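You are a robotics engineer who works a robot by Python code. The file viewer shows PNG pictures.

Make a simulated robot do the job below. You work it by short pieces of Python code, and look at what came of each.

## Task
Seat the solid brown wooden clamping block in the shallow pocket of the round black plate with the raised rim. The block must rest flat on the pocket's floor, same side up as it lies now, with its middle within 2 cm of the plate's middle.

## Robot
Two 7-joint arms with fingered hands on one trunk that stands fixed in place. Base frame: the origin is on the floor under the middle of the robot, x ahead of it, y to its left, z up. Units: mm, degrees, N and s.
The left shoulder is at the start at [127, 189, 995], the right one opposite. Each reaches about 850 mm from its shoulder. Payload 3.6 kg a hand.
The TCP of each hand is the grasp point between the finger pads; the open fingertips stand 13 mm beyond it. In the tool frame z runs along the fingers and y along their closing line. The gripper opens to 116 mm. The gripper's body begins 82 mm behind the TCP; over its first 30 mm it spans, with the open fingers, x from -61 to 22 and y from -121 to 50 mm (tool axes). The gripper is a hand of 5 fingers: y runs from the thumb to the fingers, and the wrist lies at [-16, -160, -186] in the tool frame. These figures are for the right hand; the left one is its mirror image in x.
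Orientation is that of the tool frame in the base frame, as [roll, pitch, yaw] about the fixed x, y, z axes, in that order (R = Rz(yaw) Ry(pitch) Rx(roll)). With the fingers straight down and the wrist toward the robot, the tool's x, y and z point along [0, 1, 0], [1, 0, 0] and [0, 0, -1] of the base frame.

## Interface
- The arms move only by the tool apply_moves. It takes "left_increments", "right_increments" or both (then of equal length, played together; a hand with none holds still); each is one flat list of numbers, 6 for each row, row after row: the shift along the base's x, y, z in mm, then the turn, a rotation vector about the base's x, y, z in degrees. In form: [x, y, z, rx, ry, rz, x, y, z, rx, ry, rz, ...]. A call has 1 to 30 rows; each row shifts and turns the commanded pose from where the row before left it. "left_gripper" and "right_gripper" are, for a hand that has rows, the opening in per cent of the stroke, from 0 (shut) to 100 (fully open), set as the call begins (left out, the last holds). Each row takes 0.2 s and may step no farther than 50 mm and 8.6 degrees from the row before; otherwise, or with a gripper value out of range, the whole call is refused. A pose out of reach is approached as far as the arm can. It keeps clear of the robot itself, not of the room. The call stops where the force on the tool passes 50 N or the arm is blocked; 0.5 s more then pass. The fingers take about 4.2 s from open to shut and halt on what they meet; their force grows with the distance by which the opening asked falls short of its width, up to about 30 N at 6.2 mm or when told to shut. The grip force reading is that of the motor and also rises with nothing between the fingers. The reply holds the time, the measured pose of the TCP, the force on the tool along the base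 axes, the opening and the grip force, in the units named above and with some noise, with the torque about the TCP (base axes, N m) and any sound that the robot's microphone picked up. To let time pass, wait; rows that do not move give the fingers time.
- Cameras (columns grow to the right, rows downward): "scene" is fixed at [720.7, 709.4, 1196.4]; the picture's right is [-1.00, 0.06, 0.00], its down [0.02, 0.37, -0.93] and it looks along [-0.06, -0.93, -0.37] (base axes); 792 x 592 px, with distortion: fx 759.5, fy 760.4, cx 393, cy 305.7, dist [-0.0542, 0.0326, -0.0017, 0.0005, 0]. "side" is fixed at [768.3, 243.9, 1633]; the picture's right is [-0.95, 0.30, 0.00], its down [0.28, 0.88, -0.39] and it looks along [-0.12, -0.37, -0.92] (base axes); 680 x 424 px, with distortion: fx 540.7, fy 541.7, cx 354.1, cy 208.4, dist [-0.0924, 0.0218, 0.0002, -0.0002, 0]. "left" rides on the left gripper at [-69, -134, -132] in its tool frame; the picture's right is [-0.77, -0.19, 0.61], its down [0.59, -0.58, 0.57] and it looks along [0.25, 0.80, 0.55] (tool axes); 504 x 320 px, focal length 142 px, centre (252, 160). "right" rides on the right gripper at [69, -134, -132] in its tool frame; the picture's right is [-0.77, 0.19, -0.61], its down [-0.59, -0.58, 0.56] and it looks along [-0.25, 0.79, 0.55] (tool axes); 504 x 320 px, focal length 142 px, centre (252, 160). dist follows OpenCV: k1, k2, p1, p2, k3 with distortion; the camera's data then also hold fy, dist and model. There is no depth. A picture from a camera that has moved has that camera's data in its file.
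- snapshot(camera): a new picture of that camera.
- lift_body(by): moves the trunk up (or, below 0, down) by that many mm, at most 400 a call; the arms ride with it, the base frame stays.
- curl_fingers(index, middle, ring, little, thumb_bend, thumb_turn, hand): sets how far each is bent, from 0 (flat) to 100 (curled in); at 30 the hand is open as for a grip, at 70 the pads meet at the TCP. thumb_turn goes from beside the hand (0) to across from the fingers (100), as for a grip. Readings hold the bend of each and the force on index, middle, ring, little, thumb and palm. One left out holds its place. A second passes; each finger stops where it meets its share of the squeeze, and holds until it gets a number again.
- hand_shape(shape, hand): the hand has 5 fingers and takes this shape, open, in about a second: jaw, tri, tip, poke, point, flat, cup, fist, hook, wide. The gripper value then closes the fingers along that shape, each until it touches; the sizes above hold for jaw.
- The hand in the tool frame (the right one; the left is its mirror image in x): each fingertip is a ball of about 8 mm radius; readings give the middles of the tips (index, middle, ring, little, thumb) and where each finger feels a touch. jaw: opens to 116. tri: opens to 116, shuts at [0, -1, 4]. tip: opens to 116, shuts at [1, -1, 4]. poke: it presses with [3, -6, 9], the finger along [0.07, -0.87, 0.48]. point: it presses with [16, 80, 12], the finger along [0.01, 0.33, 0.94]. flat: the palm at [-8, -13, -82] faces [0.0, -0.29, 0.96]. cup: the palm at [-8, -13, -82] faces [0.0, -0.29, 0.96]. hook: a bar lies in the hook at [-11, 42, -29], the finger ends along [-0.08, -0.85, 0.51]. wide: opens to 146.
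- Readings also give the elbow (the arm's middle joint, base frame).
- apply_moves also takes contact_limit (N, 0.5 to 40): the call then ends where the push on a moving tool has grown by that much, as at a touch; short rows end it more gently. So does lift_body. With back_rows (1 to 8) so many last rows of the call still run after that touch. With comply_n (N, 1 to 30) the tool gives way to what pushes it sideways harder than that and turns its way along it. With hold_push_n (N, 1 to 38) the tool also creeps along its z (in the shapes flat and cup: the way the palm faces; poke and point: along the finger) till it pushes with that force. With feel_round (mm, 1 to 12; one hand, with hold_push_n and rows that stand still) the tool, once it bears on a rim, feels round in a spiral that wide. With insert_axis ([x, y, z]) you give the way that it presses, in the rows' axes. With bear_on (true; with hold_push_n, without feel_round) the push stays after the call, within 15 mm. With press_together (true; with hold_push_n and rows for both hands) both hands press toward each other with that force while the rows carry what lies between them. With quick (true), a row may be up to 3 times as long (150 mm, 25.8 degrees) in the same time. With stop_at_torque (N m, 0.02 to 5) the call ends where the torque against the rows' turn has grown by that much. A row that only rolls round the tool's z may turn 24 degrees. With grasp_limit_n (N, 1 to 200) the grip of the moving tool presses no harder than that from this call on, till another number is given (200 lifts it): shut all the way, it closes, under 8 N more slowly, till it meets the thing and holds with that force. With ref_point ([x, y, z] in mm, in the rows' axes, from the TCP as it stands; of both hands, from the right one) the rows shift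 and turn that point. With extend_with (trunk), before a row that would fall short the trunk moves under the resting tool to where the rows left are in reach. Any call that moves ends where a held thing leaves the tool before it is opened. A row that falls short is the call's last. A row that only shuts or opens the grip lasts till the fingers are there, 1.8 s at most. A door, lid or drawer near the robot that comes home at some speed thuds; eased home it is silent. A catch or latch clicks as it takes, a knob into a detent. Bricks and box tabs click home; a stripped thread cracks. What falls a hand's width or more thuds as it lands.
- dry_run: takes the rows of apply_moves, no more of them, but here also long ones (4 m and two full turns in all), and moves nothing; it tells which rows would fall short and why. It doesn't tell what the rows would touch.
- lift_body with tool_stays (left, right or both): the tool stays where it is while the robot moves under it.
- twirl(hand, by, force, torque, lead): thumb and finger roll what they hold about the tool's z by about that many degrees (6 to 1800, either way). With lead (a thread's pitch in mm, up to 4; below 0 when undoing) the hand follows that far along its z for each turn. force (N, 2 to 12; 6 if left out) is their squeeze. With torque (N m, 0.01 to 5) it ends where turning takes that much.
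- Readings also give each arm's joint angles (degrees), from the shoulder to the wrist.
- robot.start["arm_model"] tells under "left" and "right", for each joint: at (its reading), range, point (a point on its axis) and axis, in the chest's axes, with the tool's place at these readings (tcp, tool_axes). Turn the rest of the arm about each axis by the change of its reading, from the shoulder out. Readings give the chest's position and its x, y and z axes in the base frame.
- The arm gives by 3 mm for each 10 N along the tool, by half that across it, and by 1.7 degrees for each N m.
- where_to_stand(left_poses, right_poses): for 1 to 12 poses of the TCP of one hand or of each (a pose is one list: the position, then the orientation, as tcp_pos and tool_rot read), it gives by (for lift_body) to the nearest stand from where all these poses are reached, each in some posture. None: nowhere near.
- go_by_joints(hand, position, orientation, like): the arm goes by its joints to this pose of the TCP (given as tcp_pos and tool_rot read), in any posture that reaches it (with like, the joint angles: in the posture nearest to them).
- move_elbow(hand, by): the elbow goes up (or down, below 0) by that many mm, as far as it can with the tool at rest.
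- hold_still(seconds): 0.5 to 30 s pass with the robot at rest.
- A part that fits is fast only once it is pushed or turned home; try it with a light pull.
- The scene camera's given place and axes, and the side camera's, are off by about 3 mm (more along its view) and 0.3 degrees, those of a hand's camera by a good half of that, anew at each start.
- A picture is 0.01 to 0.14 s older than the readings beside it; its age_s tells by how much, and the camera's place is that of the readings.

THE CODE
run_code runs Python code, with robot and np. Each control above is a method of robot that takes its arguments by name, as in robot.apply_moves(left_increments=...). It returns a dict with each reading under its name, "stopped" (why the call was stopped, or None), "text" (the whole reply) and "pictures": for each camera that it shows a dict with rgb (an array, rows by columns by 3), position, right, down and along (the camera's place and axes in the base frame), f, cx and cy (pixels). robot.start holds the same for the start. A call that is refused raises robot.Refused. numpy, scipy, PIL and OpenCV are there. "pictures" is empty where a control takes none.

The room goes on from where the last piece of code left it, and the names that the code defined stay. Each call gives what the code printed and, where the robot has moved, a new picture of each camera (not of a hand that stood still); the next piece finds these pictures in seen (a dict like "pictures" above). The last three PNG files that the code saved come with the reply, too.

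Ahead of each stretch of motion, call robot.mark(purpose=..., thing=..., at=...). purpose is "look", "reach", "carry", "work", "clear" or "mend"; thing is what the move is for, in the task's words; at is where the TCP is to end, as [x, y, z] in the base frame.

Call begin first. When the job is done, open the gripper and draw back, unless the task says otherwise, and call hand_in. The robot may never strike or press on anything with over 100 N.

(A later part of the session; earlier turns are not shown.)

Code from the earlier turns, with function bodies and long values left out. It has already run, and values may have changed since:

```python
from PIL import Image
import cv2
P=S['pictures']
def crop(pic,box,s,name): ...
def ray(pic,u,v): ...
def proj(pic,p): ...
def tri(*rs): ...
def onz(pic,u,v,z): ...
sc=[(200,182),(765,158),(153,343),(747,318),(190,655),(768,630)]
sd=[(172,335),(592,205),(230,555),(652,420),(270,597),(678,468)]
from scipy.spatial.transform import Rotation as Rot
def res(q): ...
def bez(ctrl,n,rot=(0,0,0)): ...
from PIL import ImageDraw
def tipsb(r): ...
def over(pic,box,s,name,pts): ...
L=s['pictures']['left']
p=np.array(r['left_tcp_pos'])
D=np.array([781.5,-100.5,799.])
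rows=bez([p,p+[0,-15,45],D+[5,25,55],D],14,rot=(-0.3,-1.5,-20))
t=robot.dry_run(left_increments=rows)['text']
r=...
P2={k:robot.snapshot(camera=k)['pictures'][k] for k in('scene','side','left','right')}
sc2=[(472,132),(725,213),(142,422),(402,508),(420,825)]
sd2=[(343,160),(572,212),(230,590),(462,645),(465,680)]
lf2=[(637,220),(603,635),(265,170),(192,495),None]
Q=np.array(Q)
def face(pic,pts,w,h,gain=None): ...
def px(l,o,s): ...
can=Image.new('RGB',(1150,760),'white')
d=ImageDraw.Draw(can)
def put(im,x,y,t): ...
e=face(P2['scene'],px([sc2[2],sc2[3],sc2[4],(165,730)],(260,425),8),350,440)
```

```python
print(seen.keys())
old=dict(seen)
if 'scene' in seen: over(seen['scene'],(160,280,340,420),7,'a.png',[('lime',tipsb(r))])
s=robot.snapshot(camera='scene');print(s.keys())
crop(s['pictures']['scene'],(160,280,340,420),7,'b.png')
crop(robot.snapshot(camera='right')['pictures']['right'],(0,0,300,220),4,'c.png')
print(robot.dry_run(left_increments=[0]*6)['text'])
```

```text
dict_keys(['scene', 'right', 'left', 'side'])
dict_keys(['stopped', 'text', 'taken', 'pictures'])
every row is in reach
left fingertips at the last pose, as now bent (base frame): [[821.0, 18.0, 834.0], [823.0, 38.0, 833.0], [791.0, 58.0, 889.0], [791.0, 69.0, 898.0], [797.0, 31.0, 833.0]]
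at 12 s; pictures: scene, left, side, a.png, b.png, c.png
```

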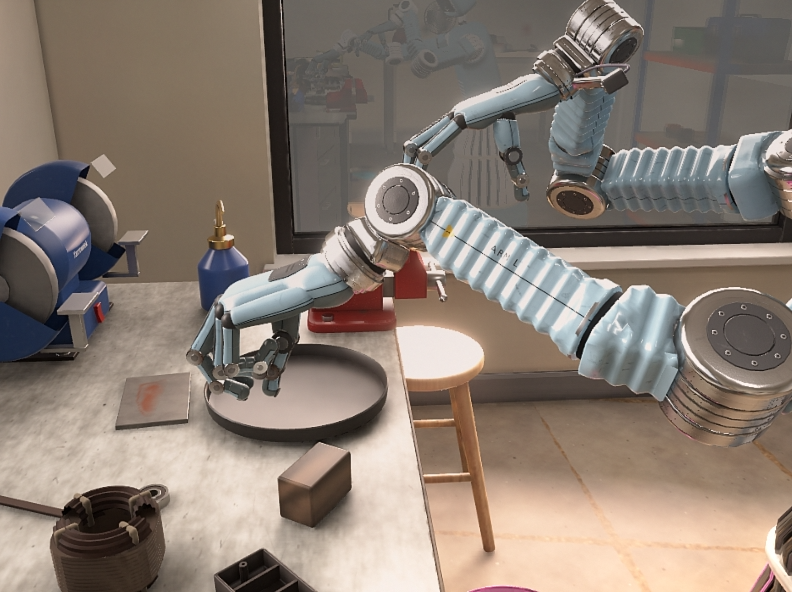

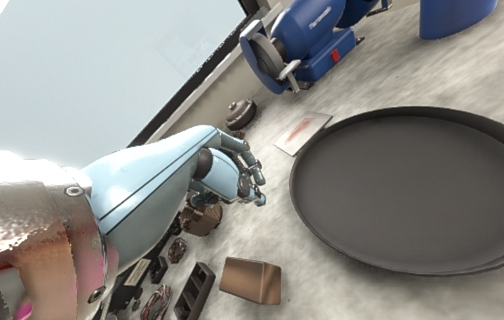

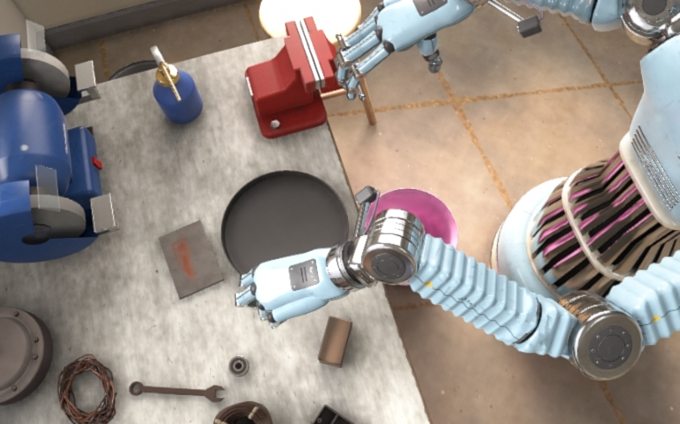

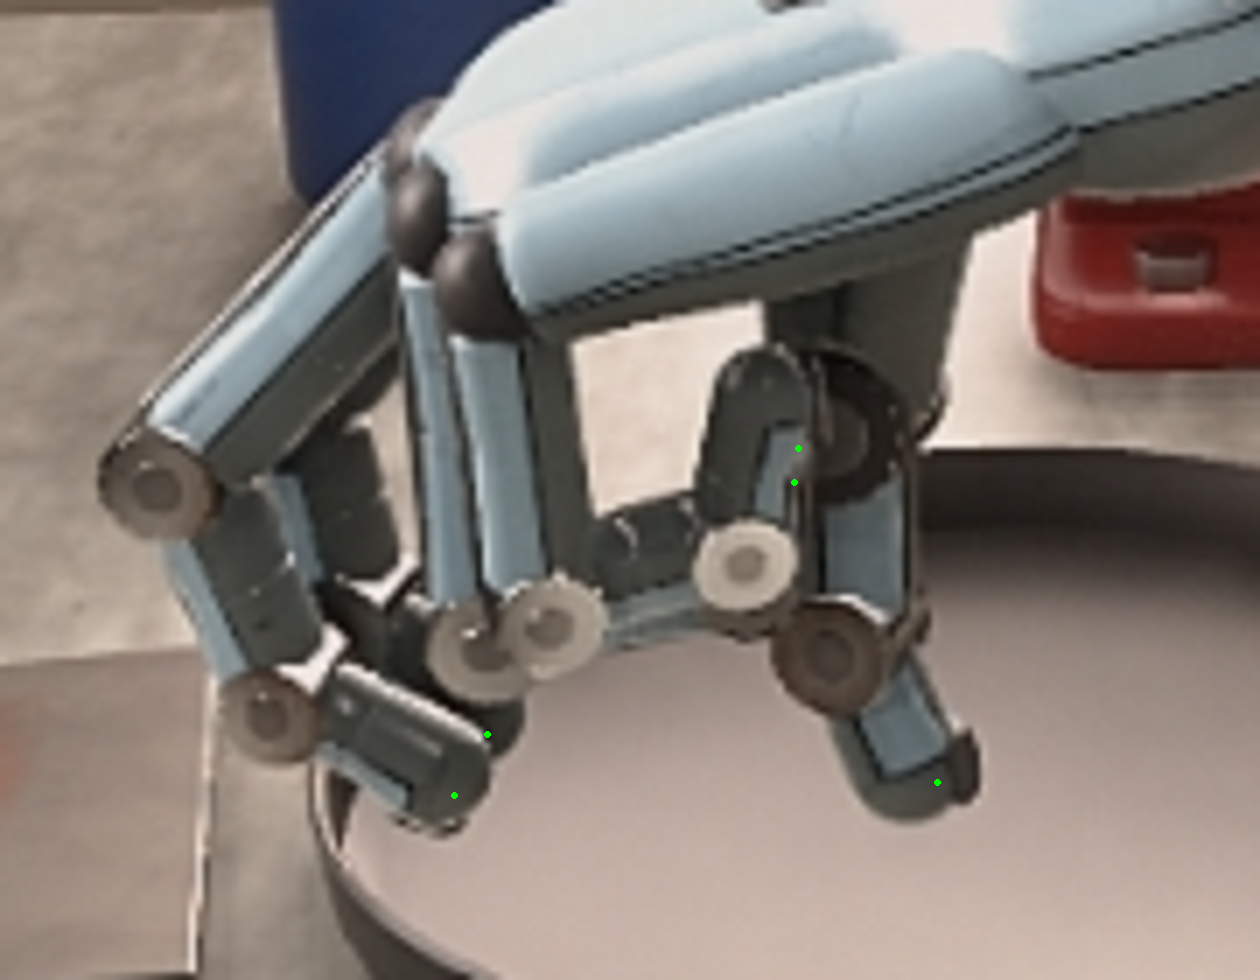

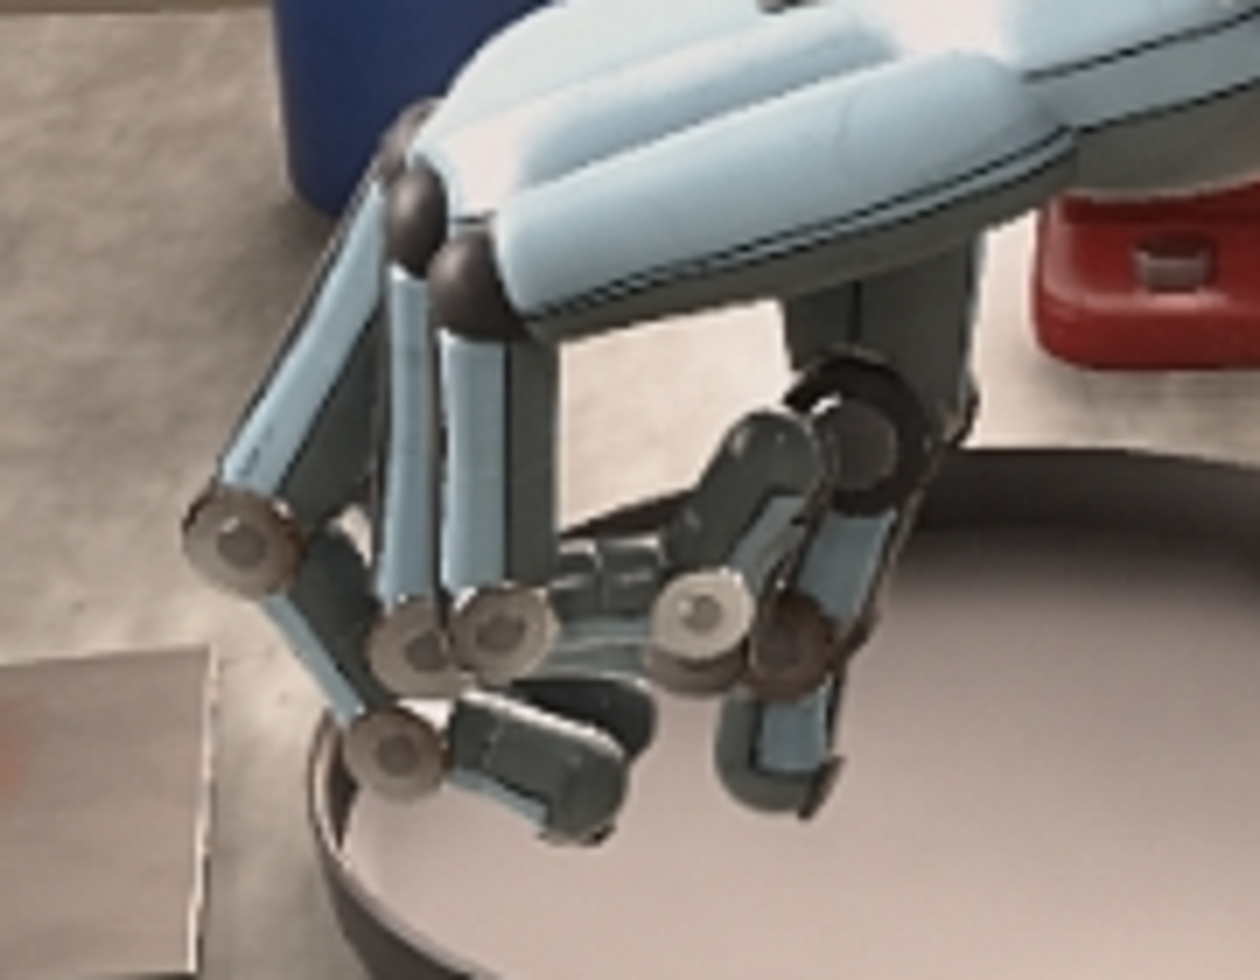

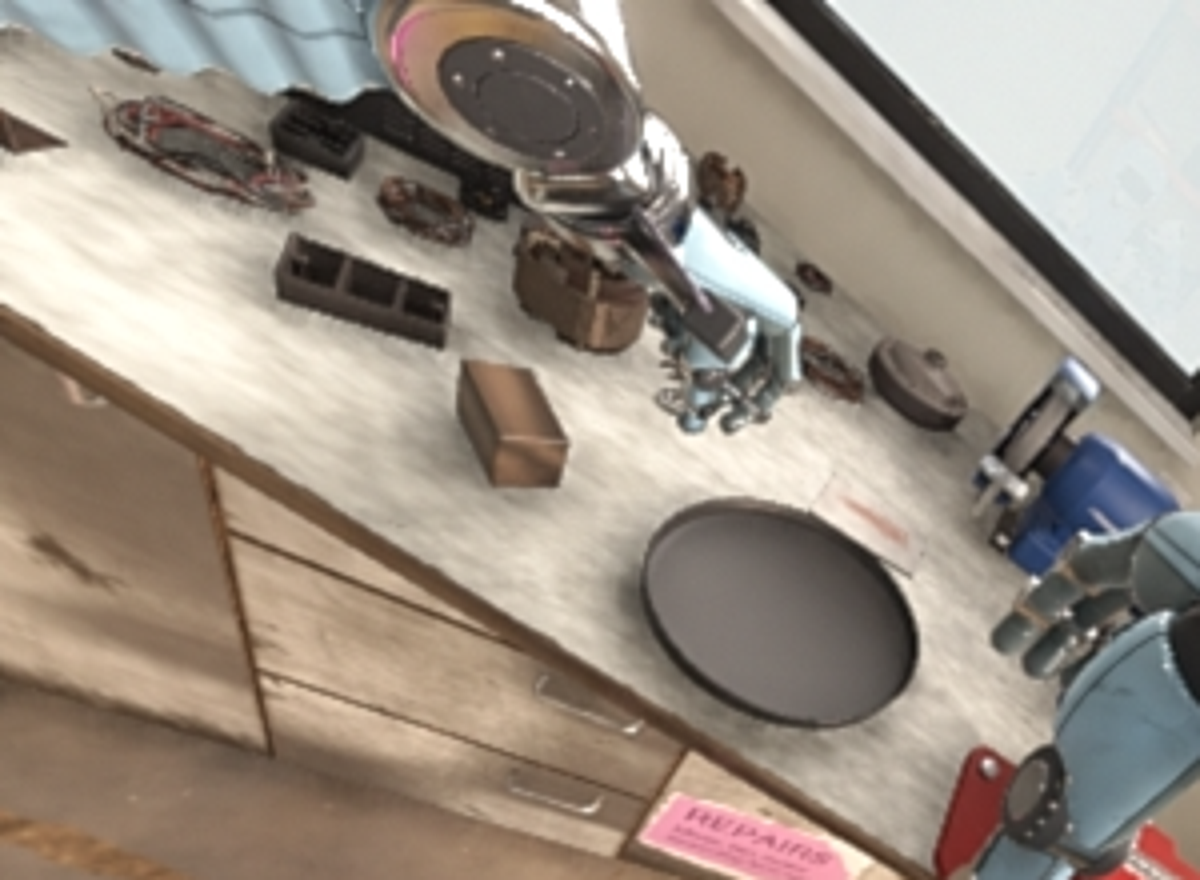

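```python
R0=Rot.from_matrix([[0,1,0],[1,0,0],[0,0,-1]])
def ori(psi,phi,th): return Rot.from_euler('z',psi,degrees=True)*Rot.from_euler('x',phi,degrees=True)*Rot.from_euler('y',-th,degrees=True)*R0
def pose(r): return np.array(r['left_tcp_pos']),Rot.from_euler('xyz',r['left_tool_rot'],degrees=True)
def torows(ps):
    o=[]
    for (a,A),(b,Bq) in zip(ps,ps[1:]): o+=list(np.array(b)-a)+list((Bq*A.inv()).as_rotvec(degrees=True))
    return [float(x) for x in o]
psi=-31.7
for th in (10,18):
  for ph in (45,35,55):
    g=np.array([750,103,779.])
    ps=[pose(r),(g+[0,0,55],ori(psi,ph,th)),(g,ori(psi,ph,th)),(g+[0,0,35],ori(psi,ph-45,th)),(g+[0,0,16],ori(psi,ph-90,th)),
        (g+[0,0,45],ori(psi,ph-45,th)),(g+[0,0,18],ori(psi,ph,th)),(np.array([770,0,840.]),ori(-25,ph-45,th)),(np.array([783,-95,784.]),ori(-15,ph-90,th))]
    print(th,ph,robot.dry_run(left_increments=torows(ps))['text'])
for uv in [(263,548),(215,576)]: print(onz(P2['scene'],*uv,772))
for uv in [(290,235),(277,272),(447,290),(445,320)]: print(onz(P2['right'],uv[0]/4-.5,uv[1]/4-.5,772))
```

```text
10 45 every row is in reach
left fingertips at the last pose, as now bent (base frame): [[788.0, -105.0, 790.0], [791.0, -92.0, 775.0], [762.0, -36.0, 798.0], [762.0, -22.0, 796.0], [765.0, -95.0, 779.0]]
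10 35 every row is in reach
left fingertips at the last pose, as now bent (base frame): [[788.0, -104.0, 791.0], [791.0, -94.0, 774.0], [762.0, -35.0, 789.0], [762.0, -21.0, 785.0], [765.0, -96.0, 780.0]]
10 55 every row is in reach
left fingertips at the last pose, as now bent (base frame): [[788.0, -105.0, 788.0], [792.0, -90.0, 776.0], [761.0, -39.0, 807.0], [761.0, -25.0, 807.0], [765.0, -94.0, 778.0]]
18 45 every row is in reach
left fingertips at the last pose, as now bent (base frame): [[788.0, -104.0, 790.0], [792.0, -91.0, 776.0], [755.0, -38.0, 794.0], [754.0, -24.0, 792.0], [766.0, -97.0, 777.0]]
18 35 every row is in reach
left fingertips at the last pose, as now bent (base frame): [[789.0, -103.0, 792.0], [792.0, -93.0, 775.0], [755.0, -37.0, 786.0], [754.0, -24.0, 782.0], [766.0, -98.0, 778.0]]
18 55 every row is in reach
left fingertips at the last pose, as now bent (base frame): [[788.0, -105.0, 789.0], [792.0, -90.0, 777.0], [754.0, -41.0, 802.0], [753.0, -26.0, 803.0], [766.0, -96.0, 776.0]]
[796.3 194.2 772. ]
[831.6 226.  772. ]
[778.3 280.6 772. ]
[745.9 252.  772. ]
[826.1 228.4 772. ]
[798.7 203.4 772. ]
at 12 s; pictures: scene, side
```

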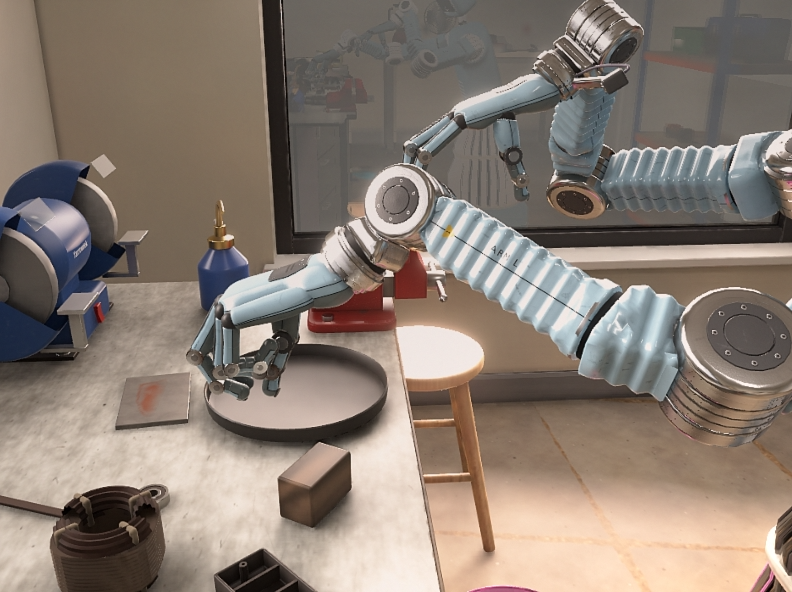

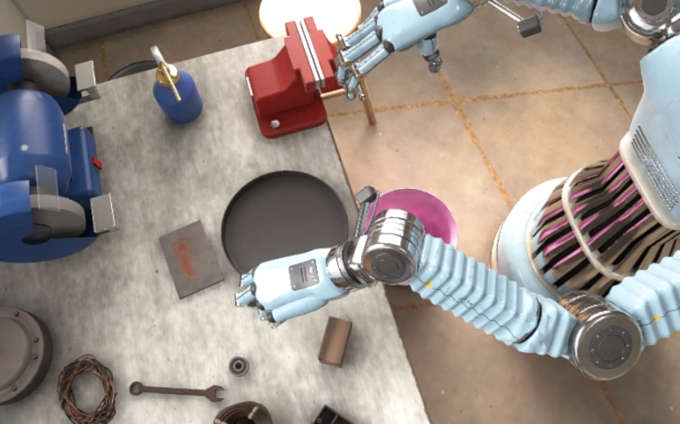

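```python
robot.mark(purpose='mend',thing='brown wooden clamping block',at=[750.,103.,779.])
p,Rc=pose(r)
r=robot.apply_moves(left_increments=bez([p,[780,55,842]],6),left_gripper=30)
print(r['text'][:620],r['stopped'])
s=robot.snapshot(camera='scene')['pictures']['scene']
over(s,(210,310,350,425),9,'a.png',[('lime',tipsb(r))])
print(tipsb(r))
```

```text
time: 13.5
left_tcp_pos: [780.3, 56.1, 842.5]
left_tool_rot: [179.6, 0.0, 83.2]
left_contact_force: [-0.3, 0.8, -0.4]
left_wrist_torque: [0.06, -0.05, 0.0]
left_finger_gap: 34.8
left_grip_force: 0.0
left_shape: tri
left_bend: [58.0, 58.0, 95.0, 96.0, 58.0, 100.0]
left_finger forces: [0.1, 0.0, 0.0, 0.0, 0.0, 0.0]
left_fingertips: [[-10.6, 24.8, 4.1], [9.2, 25.1, 5.1], [26.5, -27.0, -51.3], [37.3, -28.4, -59.9], [0.3, -26.0, 4.1]]
left_joint angles: [83.5, 36.9, -37.5, 78.6, 36.3, -75.0, 39.2]
left_elbow: [421.4, 274.0, 929.8]
right_tcp_pos: [562.0, -202.2, 972.9]
right_tool_rot: [-179.9, 0.0, 90.0]
right_contact_ None
[[803.7  42.6 838.6]
 [806.3  62.3 837.6]
 [756.3  85.7 893.6]
 [756.1  96.5 902.2]
 [754.5  59.5 838.2]]
at 14 s; pictures: scene, left, side, a.png
```

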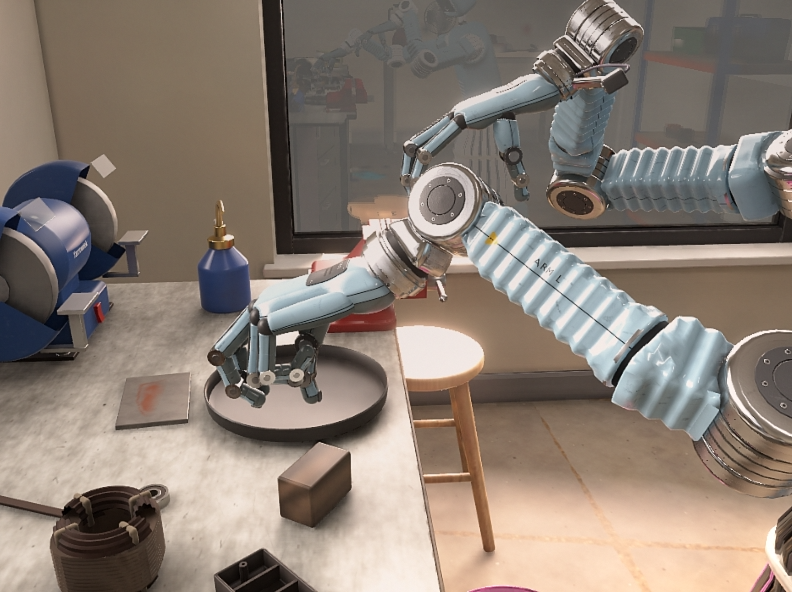

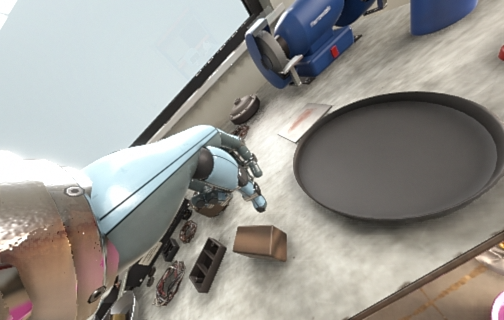

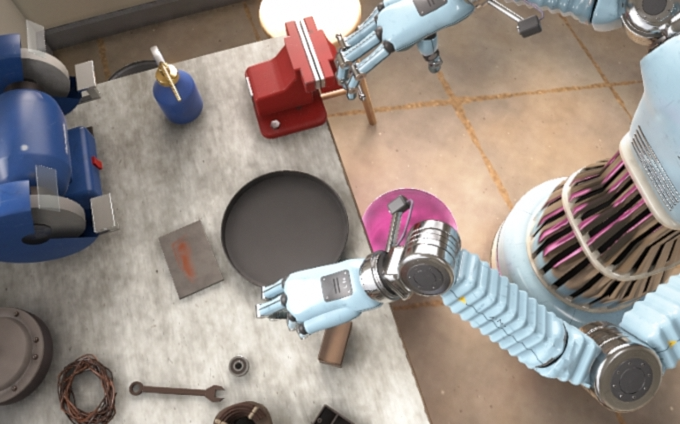

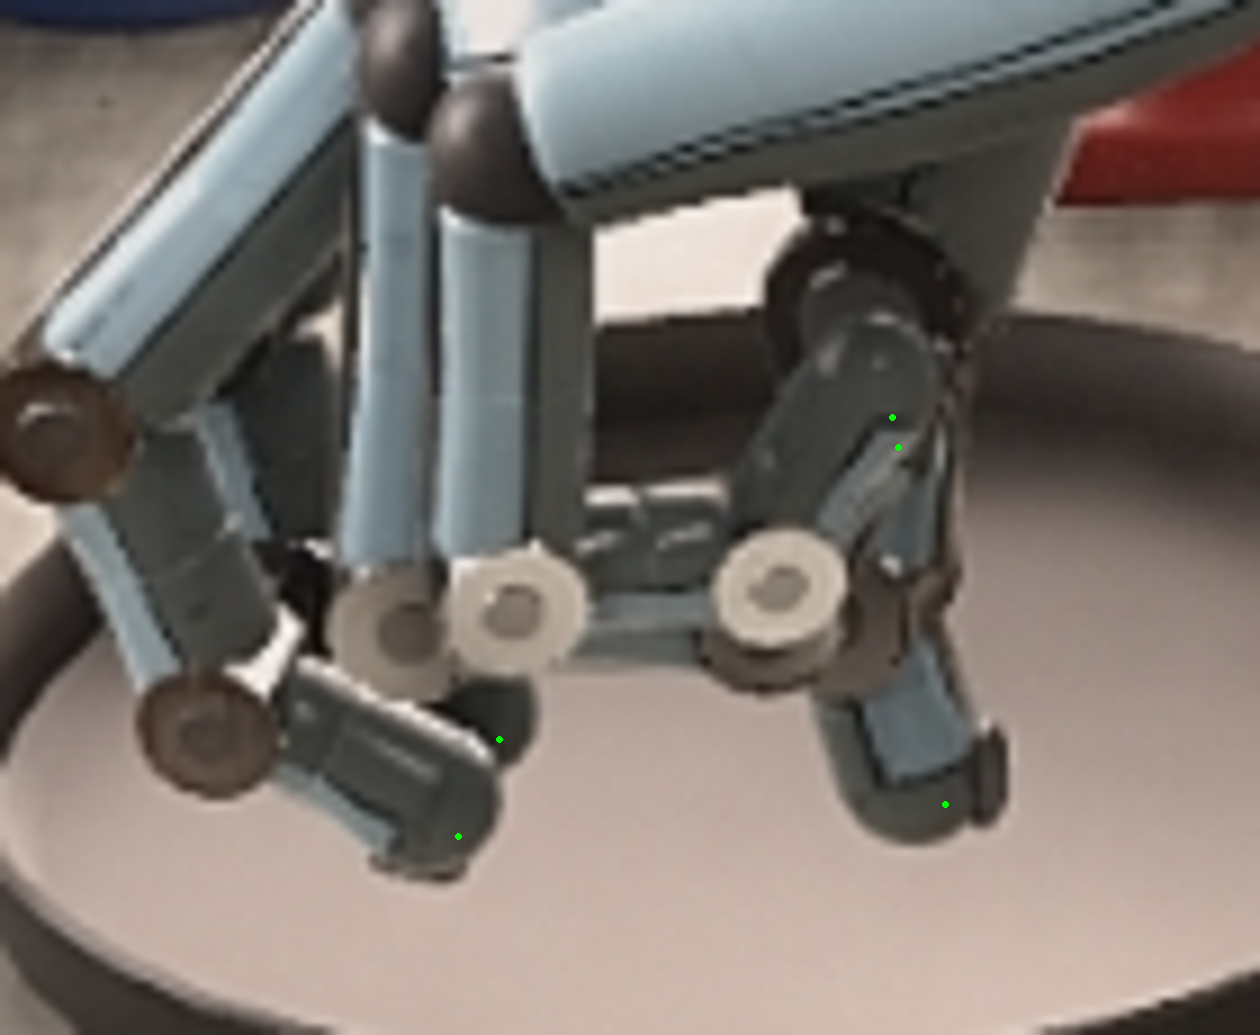

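```python
from scipy.spatial.transform import Slerp
TH=15
def path(ctrl,n,Rf):
    ctrl=np.array(ctrl,float)
    def pt(t):
        c=ctrl.copy()
        while len(c)>1:c=c[:-1]*(1-t)+c[1:]*t
        return c[0]
    s=(1-np.cos(np.linspace(0,np.pi,n+1)))/2
    return [(pt(t),Rf(t)) for t in s]
def sl(A,Bq):
    f=Slerp([0,1],Rot.concatenate([A,Bq]));return lambda t:f(float(np.clip(t,0,1)))
def cv(psi):return np.array([np.cos(np.radians(psi)),np.sin(np.radians(psi)),0])
def lv(psi):return cv(psi+90)
def show(r):
    print('\n'.join(l for l in r['text'].split('\n') if not l.startswith(('right_','chest a','trunk'))))
g1=np.array([754.7,109.5,776.])-2.7*cv(psi)-7*lv(psi)
robot.mark(purpose='mend',thing='brown wooden clamping block',at=[float(x) for x in g1])
p,Rc=pose(r)
ps=path([p,g1+[0,0,70],g1+[0,0,48]],12,sl(Rc,ori(psi,45,TH)))
r=robot.apply_moves(left_increments=torows(ps),left_gripper=54);show(r)
cmd=ps[-1];print(cmd[0],cmd[1].as_euler('xyz',degrees=True))
cor2=np.array([np.r_[q[:2],z] for q in Q[:4] for z in (753.5,796.7)])
T=tipsb(r);print(T)
over(robot.snapshot(camera='scene')['pictures']['scene'],(220,340,440,540),5,'a.png',[('red',cor2),('lime',T)])
over(robot.snapshot(camera='left')['pictures']['left'],(190,120,340,270),7,'b.png',[('red',cor2),('lime',T)])
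```

```text
time: 16.2
left_tcp_pos: [750.1, 103.4, 823.3]
left_tool_rot: [165.1, -45.1, 58.4]
left_contact_force: [0.1, 0.4, 0.5]
left_wrist_torque: [0.0, 0.01, -0.03]
left_finger_gap: 62.5
left_grip_force: 0.1
left_shape: tri
left_bend: [49.0, 49.0, 95.0, 96.0, 48.0, 100.0]
left_finger forces: [0.0, 0.0, 0.1, 0.1, 0.0, 0.1]
left_fingertips: [[-9.8, 38.6, 4.7], [8.5, 38.8, 4.7], [26.5, -27.0, -51.3], [37.3, -28.4, -59.9], [0.1, -39.6, 6.4]]
left_joint angles: [70.7, 54.7, -50.4, 105.5, 13.6, -54.6, 18.3]
left_elbow: [363.5, 371.8, 908.0]
left joints allow a turn about the tool's z of: [90.0, -110.0]
chest position: [87.8, -1.0, 993.6]
[748.7 105.  824. ] [165.  -45.   58.3]
[[777.3  74.1 820.2]
 [784.2  85.  833.2]
 [710.6 114.2 872.2]
 [708.6 117.8 885.4]
 [725.  132.5 811.8]]
at 16 s; pictures: scene, left, side, a.png, b.png
```

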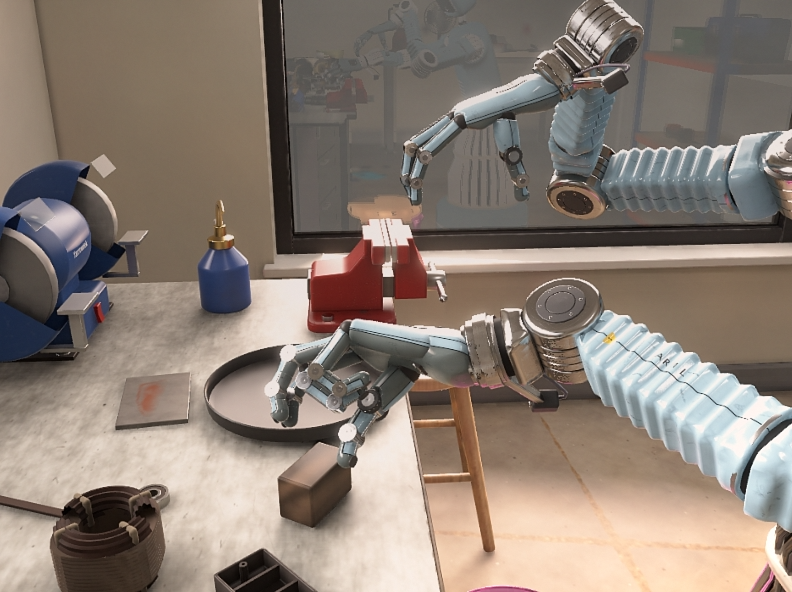

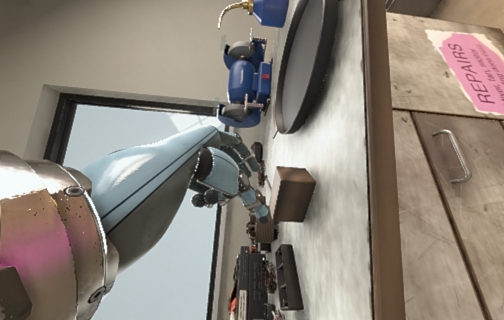

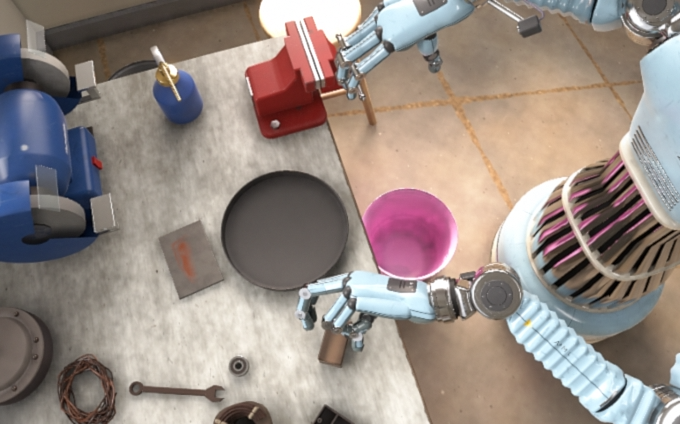

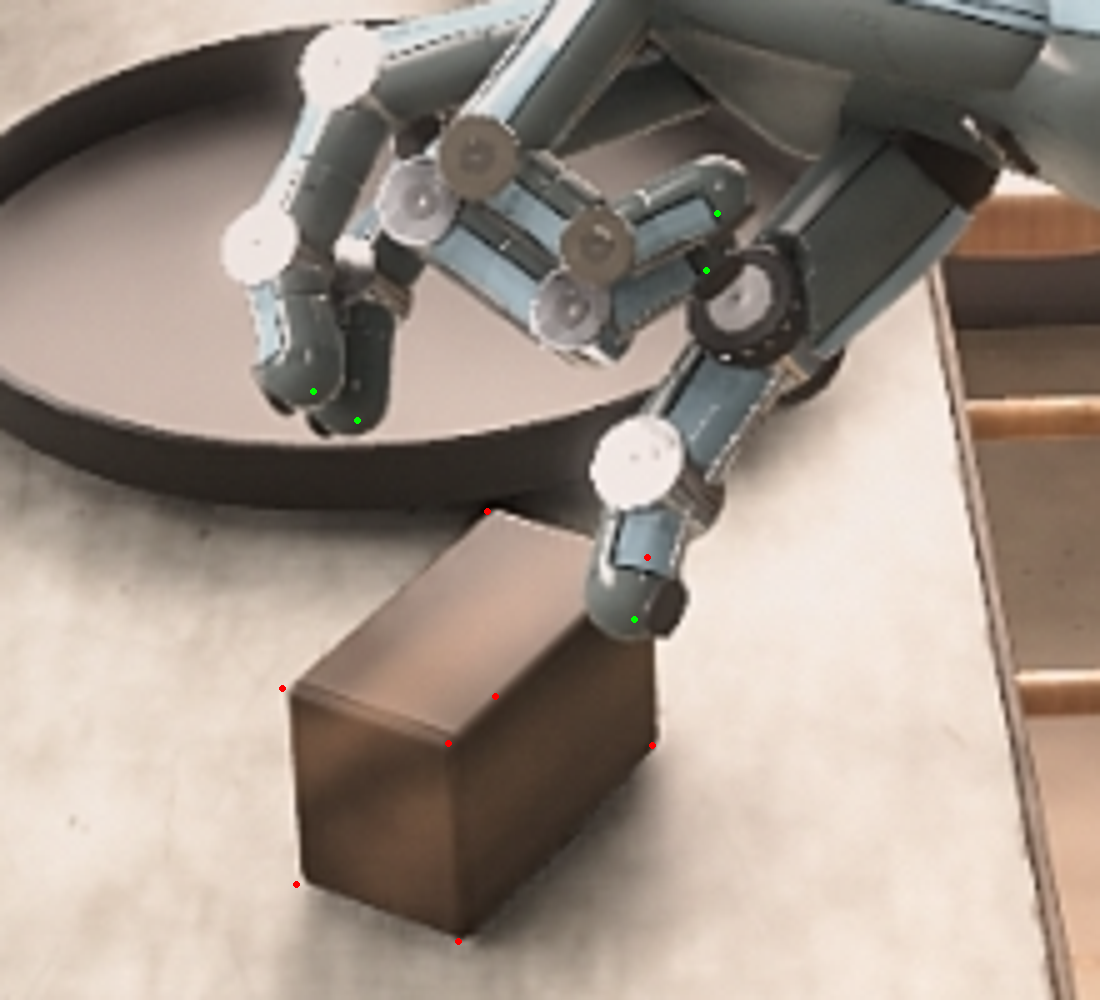

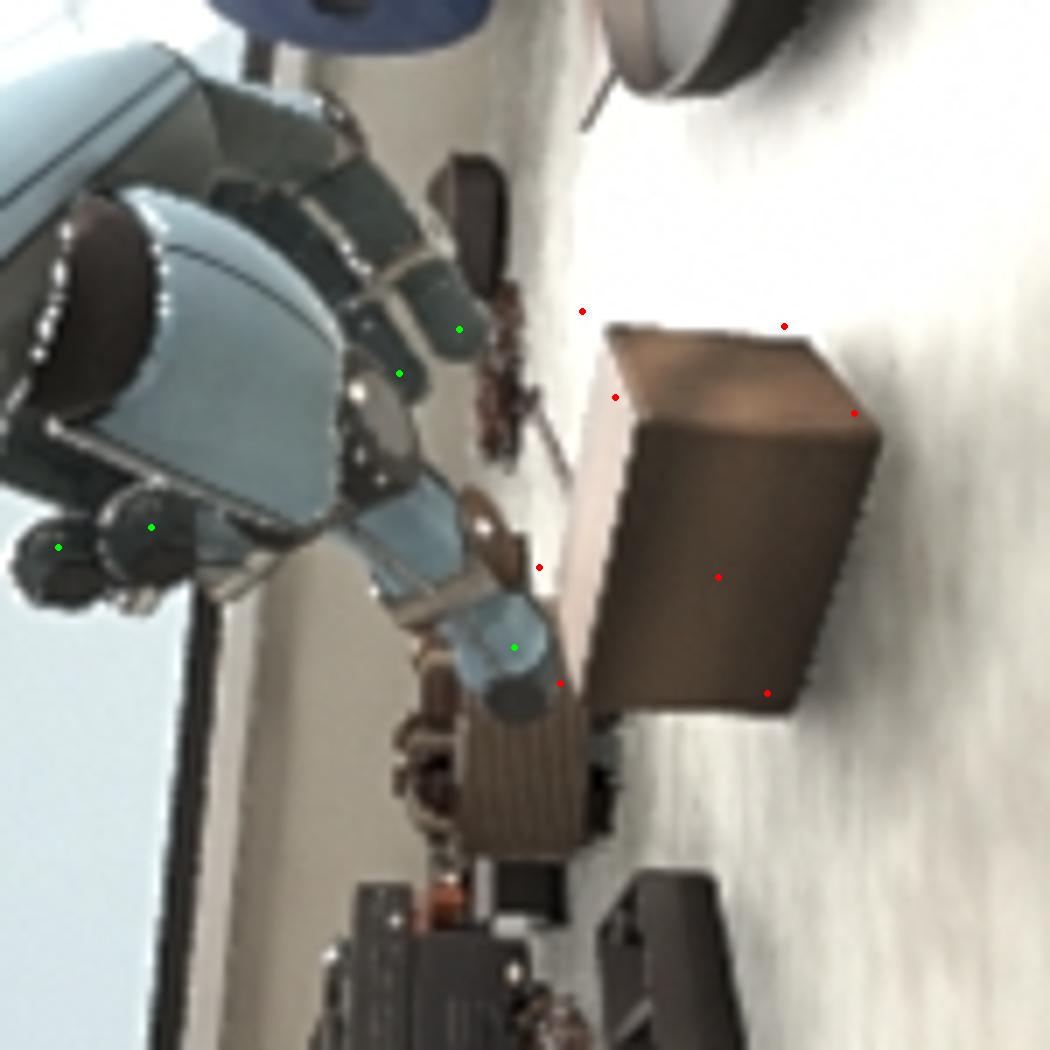

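```python
L3=robot.snapshot(camera='left')['pictures']['left']
for a,b in [((607,325),lf2[0]),((637,422),lf2[1]),((582,708),lf2[3]),((882,432),(800,645)),((808,340),(812,275))]:
    q=tri(ray(L3,189.5+a[0]/7,119.5+a[1]/7),ray(P2['left'],199.5+b[0]/10,239.5+b[1]/10));print(q[0],np.array(q[1]))
for z in (793,794):
    cc=np.array([onz(P2['left'],199.5+c[0]/10,239.5+c[1]/10,z) for c in lf2[:4]]);print(cc.mean(0), np.degrees(np.arctan2(*((cc[2]+cc[3]-cc[0]-cc[1])[1::-1]))))
```

```text
[751.2  74.3 792.8] [1.2 1.2]
[719.7  93.3 793.9] [0.5 0.5]
[756.  151.1 793.3] [1. 1.]
[719.2  93.  751.1] [1.5 1.5]
[750.9  74.3 750.1] [1. 1.]
[754.  114.1 793. ] 58.07719917125195
[753.5 113.3 794. ] 58.07719917125196
at 16 s; pictures: none, as the robot has not moved
```

```python
g1=np.array([753.6,113,773.5])-2.7*cv(psi)-7*lv(psi)
robot.mark(purpose='mend',thing='brown wooden clamping block',at=[float(x) for x in g1])
p=(cmd[0]+pose(r)[0])/2
r=robot.apply_moves(left_increments=bez([p,g1+[0,0,30],g1],7));show(r)
if r['stopped'] is None and np.linalg.norm(r['left_contact_force'])<3 and np.linalg.norm(pose(r)[0]-g1)<4:
    r=robot.apply_moves(left_increments=[0]*6*6,left_gripper=0,grasp_limit_n=12);show(r)
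T=tipsb(r);print(g1,T)
over(robot.snapshot(camera='scene')['pictures']['scene'],(240,390,400,540),7,'a.png',[('red',cor2)])
crop(robot.snapshot(camera='left')['pictures']['left'],(190,120,320,250),7,'b.png')
```

```text
time: 18.2
left_tcp_pos: [746.8, 109.3, 775.1]
left_tool_rot: [165.3, -44.9, 58.2]
left_contact_force: [1.0, 0.7, 1.5]
left_wrist_torque: [0.0, 0.01, 0.0]
left_finger_gap: 62.5
left_grip_force: 0.1
left_shape: tri
left_bend: [49.0, 49.0, 95.0, 96.0, 48.0, 100.0]
left_finger forces: [0.0, 0.0, 0.0, 0.0, 0.1, 0.0]
left_fingertips: [[-9.8, 38.6, 4.7], [8.5, 38.8, 4.7], [26.5, -27.0, -51.3], [37.3, -28.4, -59.9], [0.1, -39.6, 6.4]]
left_joint angles: [64.8, 52.4, -50.8, 103.3, 6.3, -51.0, 20.6]
left_elbow: [353.0, 371.2, 877.0]
left joints allow a turn about the tool's z of: [90.0, -110.0]
chest position: [87.8, -0.9, 993.6]
time: 20.7
left_tcp_pos: [747.0, 109.1, 775.3]
left_tool_rot: [165.1, -44.9, 58.3]
left_contact_force: [0.3, -0.2, -0.4]
left_mean force: [0.29, -0.04, -0.01]
left_wrist_torque: [-0.04, -0.05, -0.04]
left_finger_gap: 37.7
left_grip_force: 11.6
left_shape: tri
left_bend: [56.0, 57.0, 100.0, 100.0, 57.0, 100.0]
left_finger forces: [6.6, 5.9, 0.1, 0.1, 12.0, 0.0]
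left_fingertips: [[-10.0, 26.7, 4.4], [9.6, 27.3, 5.3], [26.0, -25.9, -64.4], [37.8, -28.7, -72.4], [0.9, -25.7, 3.5]]
left_touch: [[-10.2, 21.8, 3.4], [8.8, 22.4, 3.1], -, -, [-3.2, -13.5, -14.4]]
left_joint angles: [64.8, 52.4, -50.7, 103.3, 6.2, -50.9, 20.7]
left_elbow: [353.0, 371.2, 877.0]
left joints allow a turn about the tool's z of: [90.0, -110.0]
chest position: [87.8, -1.0, 993.6]
[747.6 108.5 773.5] [[765.2  87.4 770.1]
 [773.5  99.2 783.4]
 [700.7 113.2 833. ]
 [698.4 118.7 846.3]
 [730.7 128.2 768.9]]
at 21 s; pictures: scene, left, side, a.png, b.png
```

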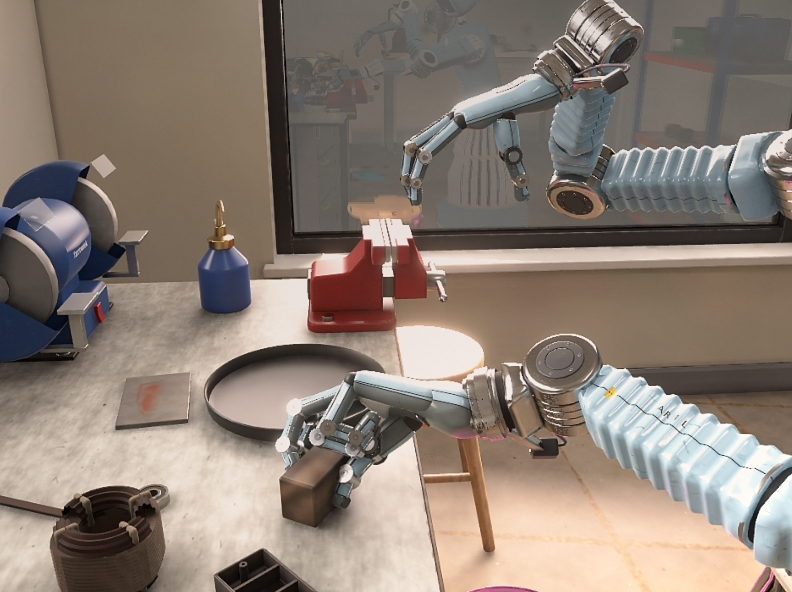

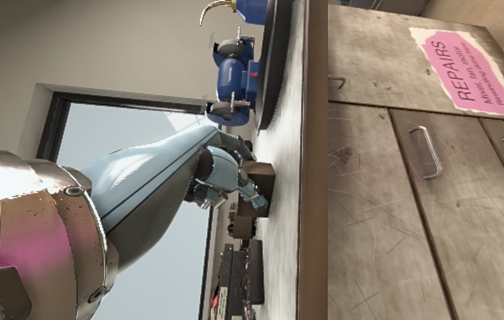

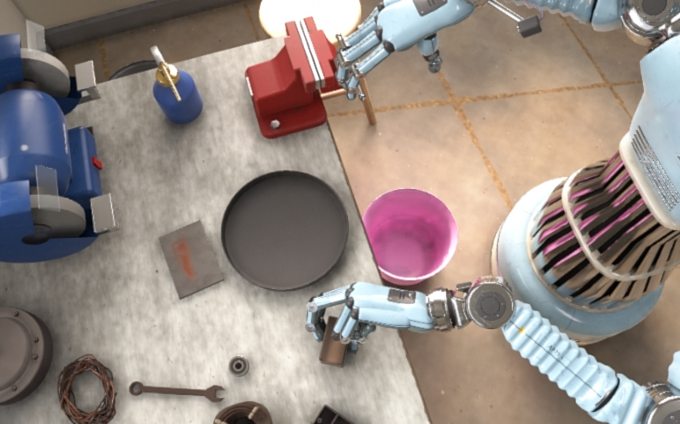

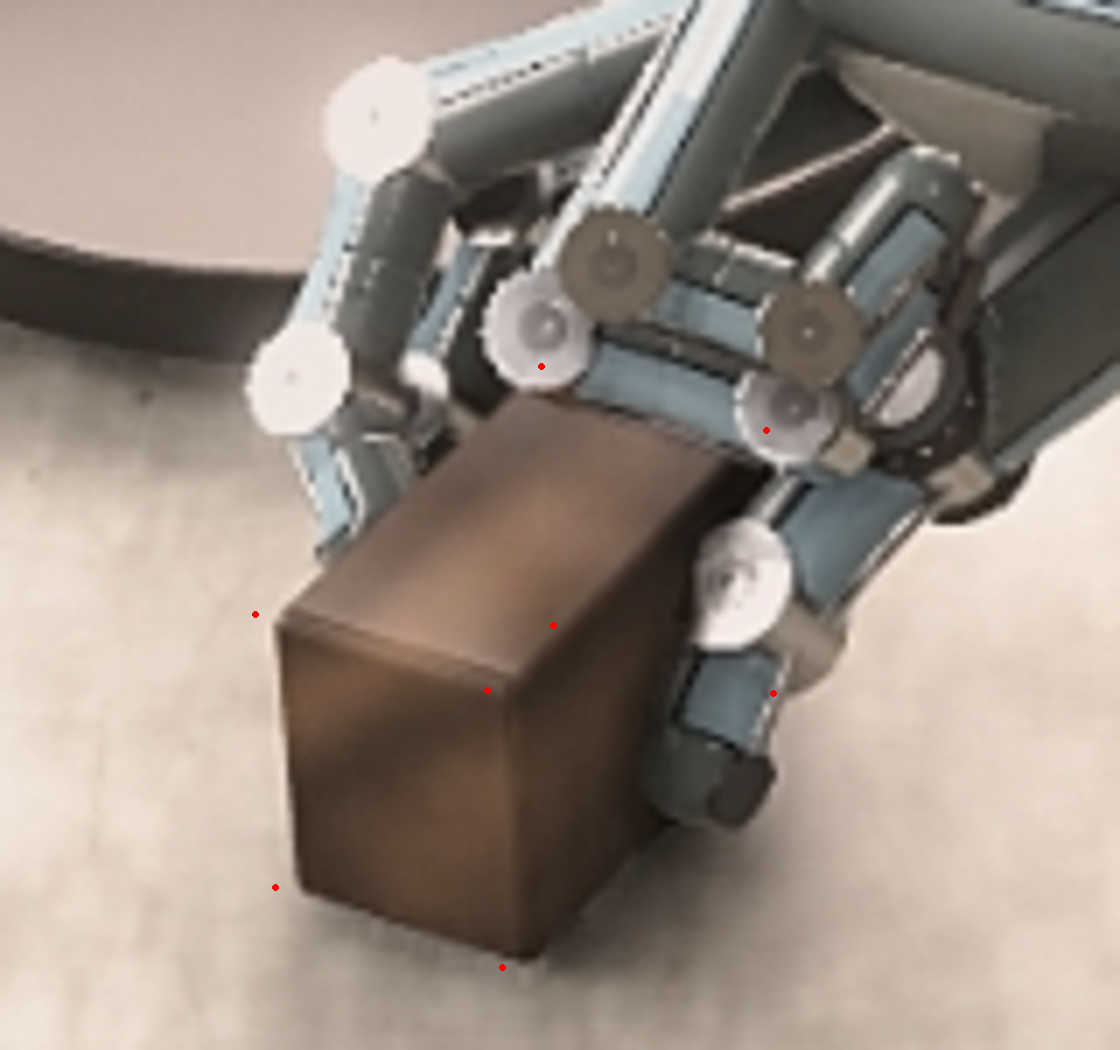

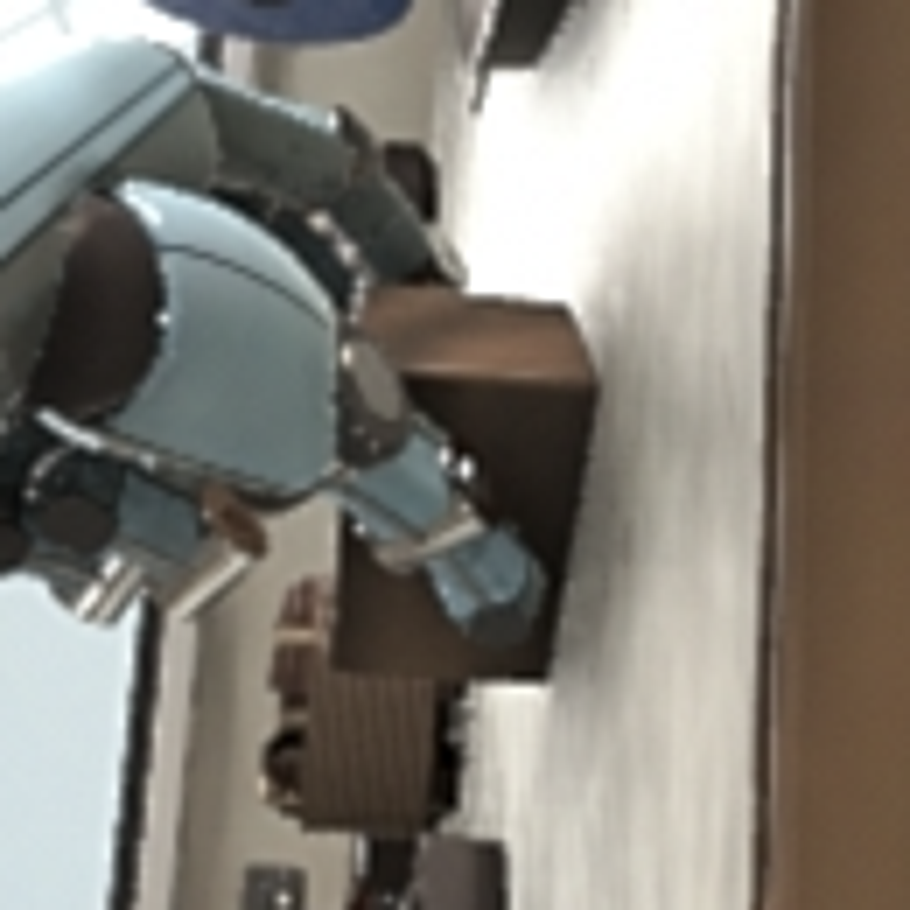

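```python
p,Rc=pose(r)
Rb0=Rot.from_euler('z',psi,degrees=True)
ctr=p+1.8*cv(psi)+6.8*lv(psi);ctr[2]=771.8
box=np.array([[a*17.8,b*34,c*21.7] for a in(-1,1) for b in(-1,1) for c in(-1,1)])
bt=Rc.inv().apply(Rb0.apply(box)+ctr-p)
Lg=robot.snapshot(camera='left')['pictures']['left']
e1=np.array([745,92,800.])
robot.mark(purpose='mend',thing='brown wooden clamping block',at=[745.,92.,791.])
ps=path([p,p+[0,0,55],e1+[0,0,25],e1],20,lambda t:ori(psi,45-90*t,TH))
print([round(float((R_.apply(bt)+q)[:,2].min()),1) for q,R_ in ps])
rows=torows(ps);t=robot.dry_run(left_increments=rows)['text'];print(t)
if t.startswith('every row'):
    r=robot.apply_moves(left_increments=rows);show(r)
    p,Rc=pose(r);bb=Rc.apply(bt)+p;print(bb)
    over(robot.snapshot(camera='scene')['pictures']['scene'],(240,380,440,540),6,'a.png',[('red',bb+[2,-4,3])])
    over(robot.snapshot(camera='left')['pictures']['left'],(190,120,320,250),7,'b.png',[('red',bb)])
    over(Lg,(190,120,320,250),7,'c.png',[('red',Rb0.apply(box)+ctr)])
```

```text
[750.0, 750.8, 752.5, 755.2, 758.5, 761.9, 765.1, 767.8, 769.7, 770.8, 771.0, 770.4, 769.2, 767.6, 765.9, 764.1, 762.4, 761.0, 760.0, 759.4, 759.1]
every row is in reach
left fingertips at the last pose, as now bent (base frame): [[765.0, 73.0, 807.0], [772.0, 84.0, 794.0], [739.0, 163.0, 819.0], [743.0, 176.0, 816.0], [720.0, 98.0, 791.0]]
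time: 25.6
left_tcp_pos: [744.6, 91.5, 797.3]
left_tool_rot: [165.1, 44.7, 58.6]
left_contact_force: [0.0, 1.3, -1.2]
left_wrist_torque: [-0.03, -0.03, -0.01]
left_finger_gap: 37.4
left_grip_force: 12.2
left_shape: tri
left_bend: [56.0, 56.0, 100.0, 100.0, 57.0, 100.0]
left_finger forces: [6.1, 6.0, 0.0, 0.0, 12.0, 0.1]
left_fingertips: [[-10.0, 26.7, 4.4], [9.6, 27.3, 5.3], [26.7, -25.3, -65.6], [37.8, -27.2, -71.4], [0.9, -25.7, 3.5]]
left_touch: [[-10.1, 21.7, 3.4], [9.5, 21.4, 3.0], -, -, [-2.4, -13.2, -13.9]]
left_joint angles: [61.8, 49.3, -30.0, 70.3, 109.3, -39.6, -5.0]
left_elbow: [352.6, 366.1, 865.6]
left joints allow a turn about the tool's z of: [30.0, 0.0]
chest position: [87.6, -0.9, 994.4]
[[717.7  78.2 824.3]
 [740.3 115.2 824.6]
 [718.   78.6 756.3]
 [740.6 115.6 756.6]
 [748.1  59.6 824.3]
 [770.7  96.7 824.6]
 [748.3  60.  756.3]
 [771.   97.1 756.6]]
at 26 s; pictures: scene, left, side, a.png, b.png, c.png
```

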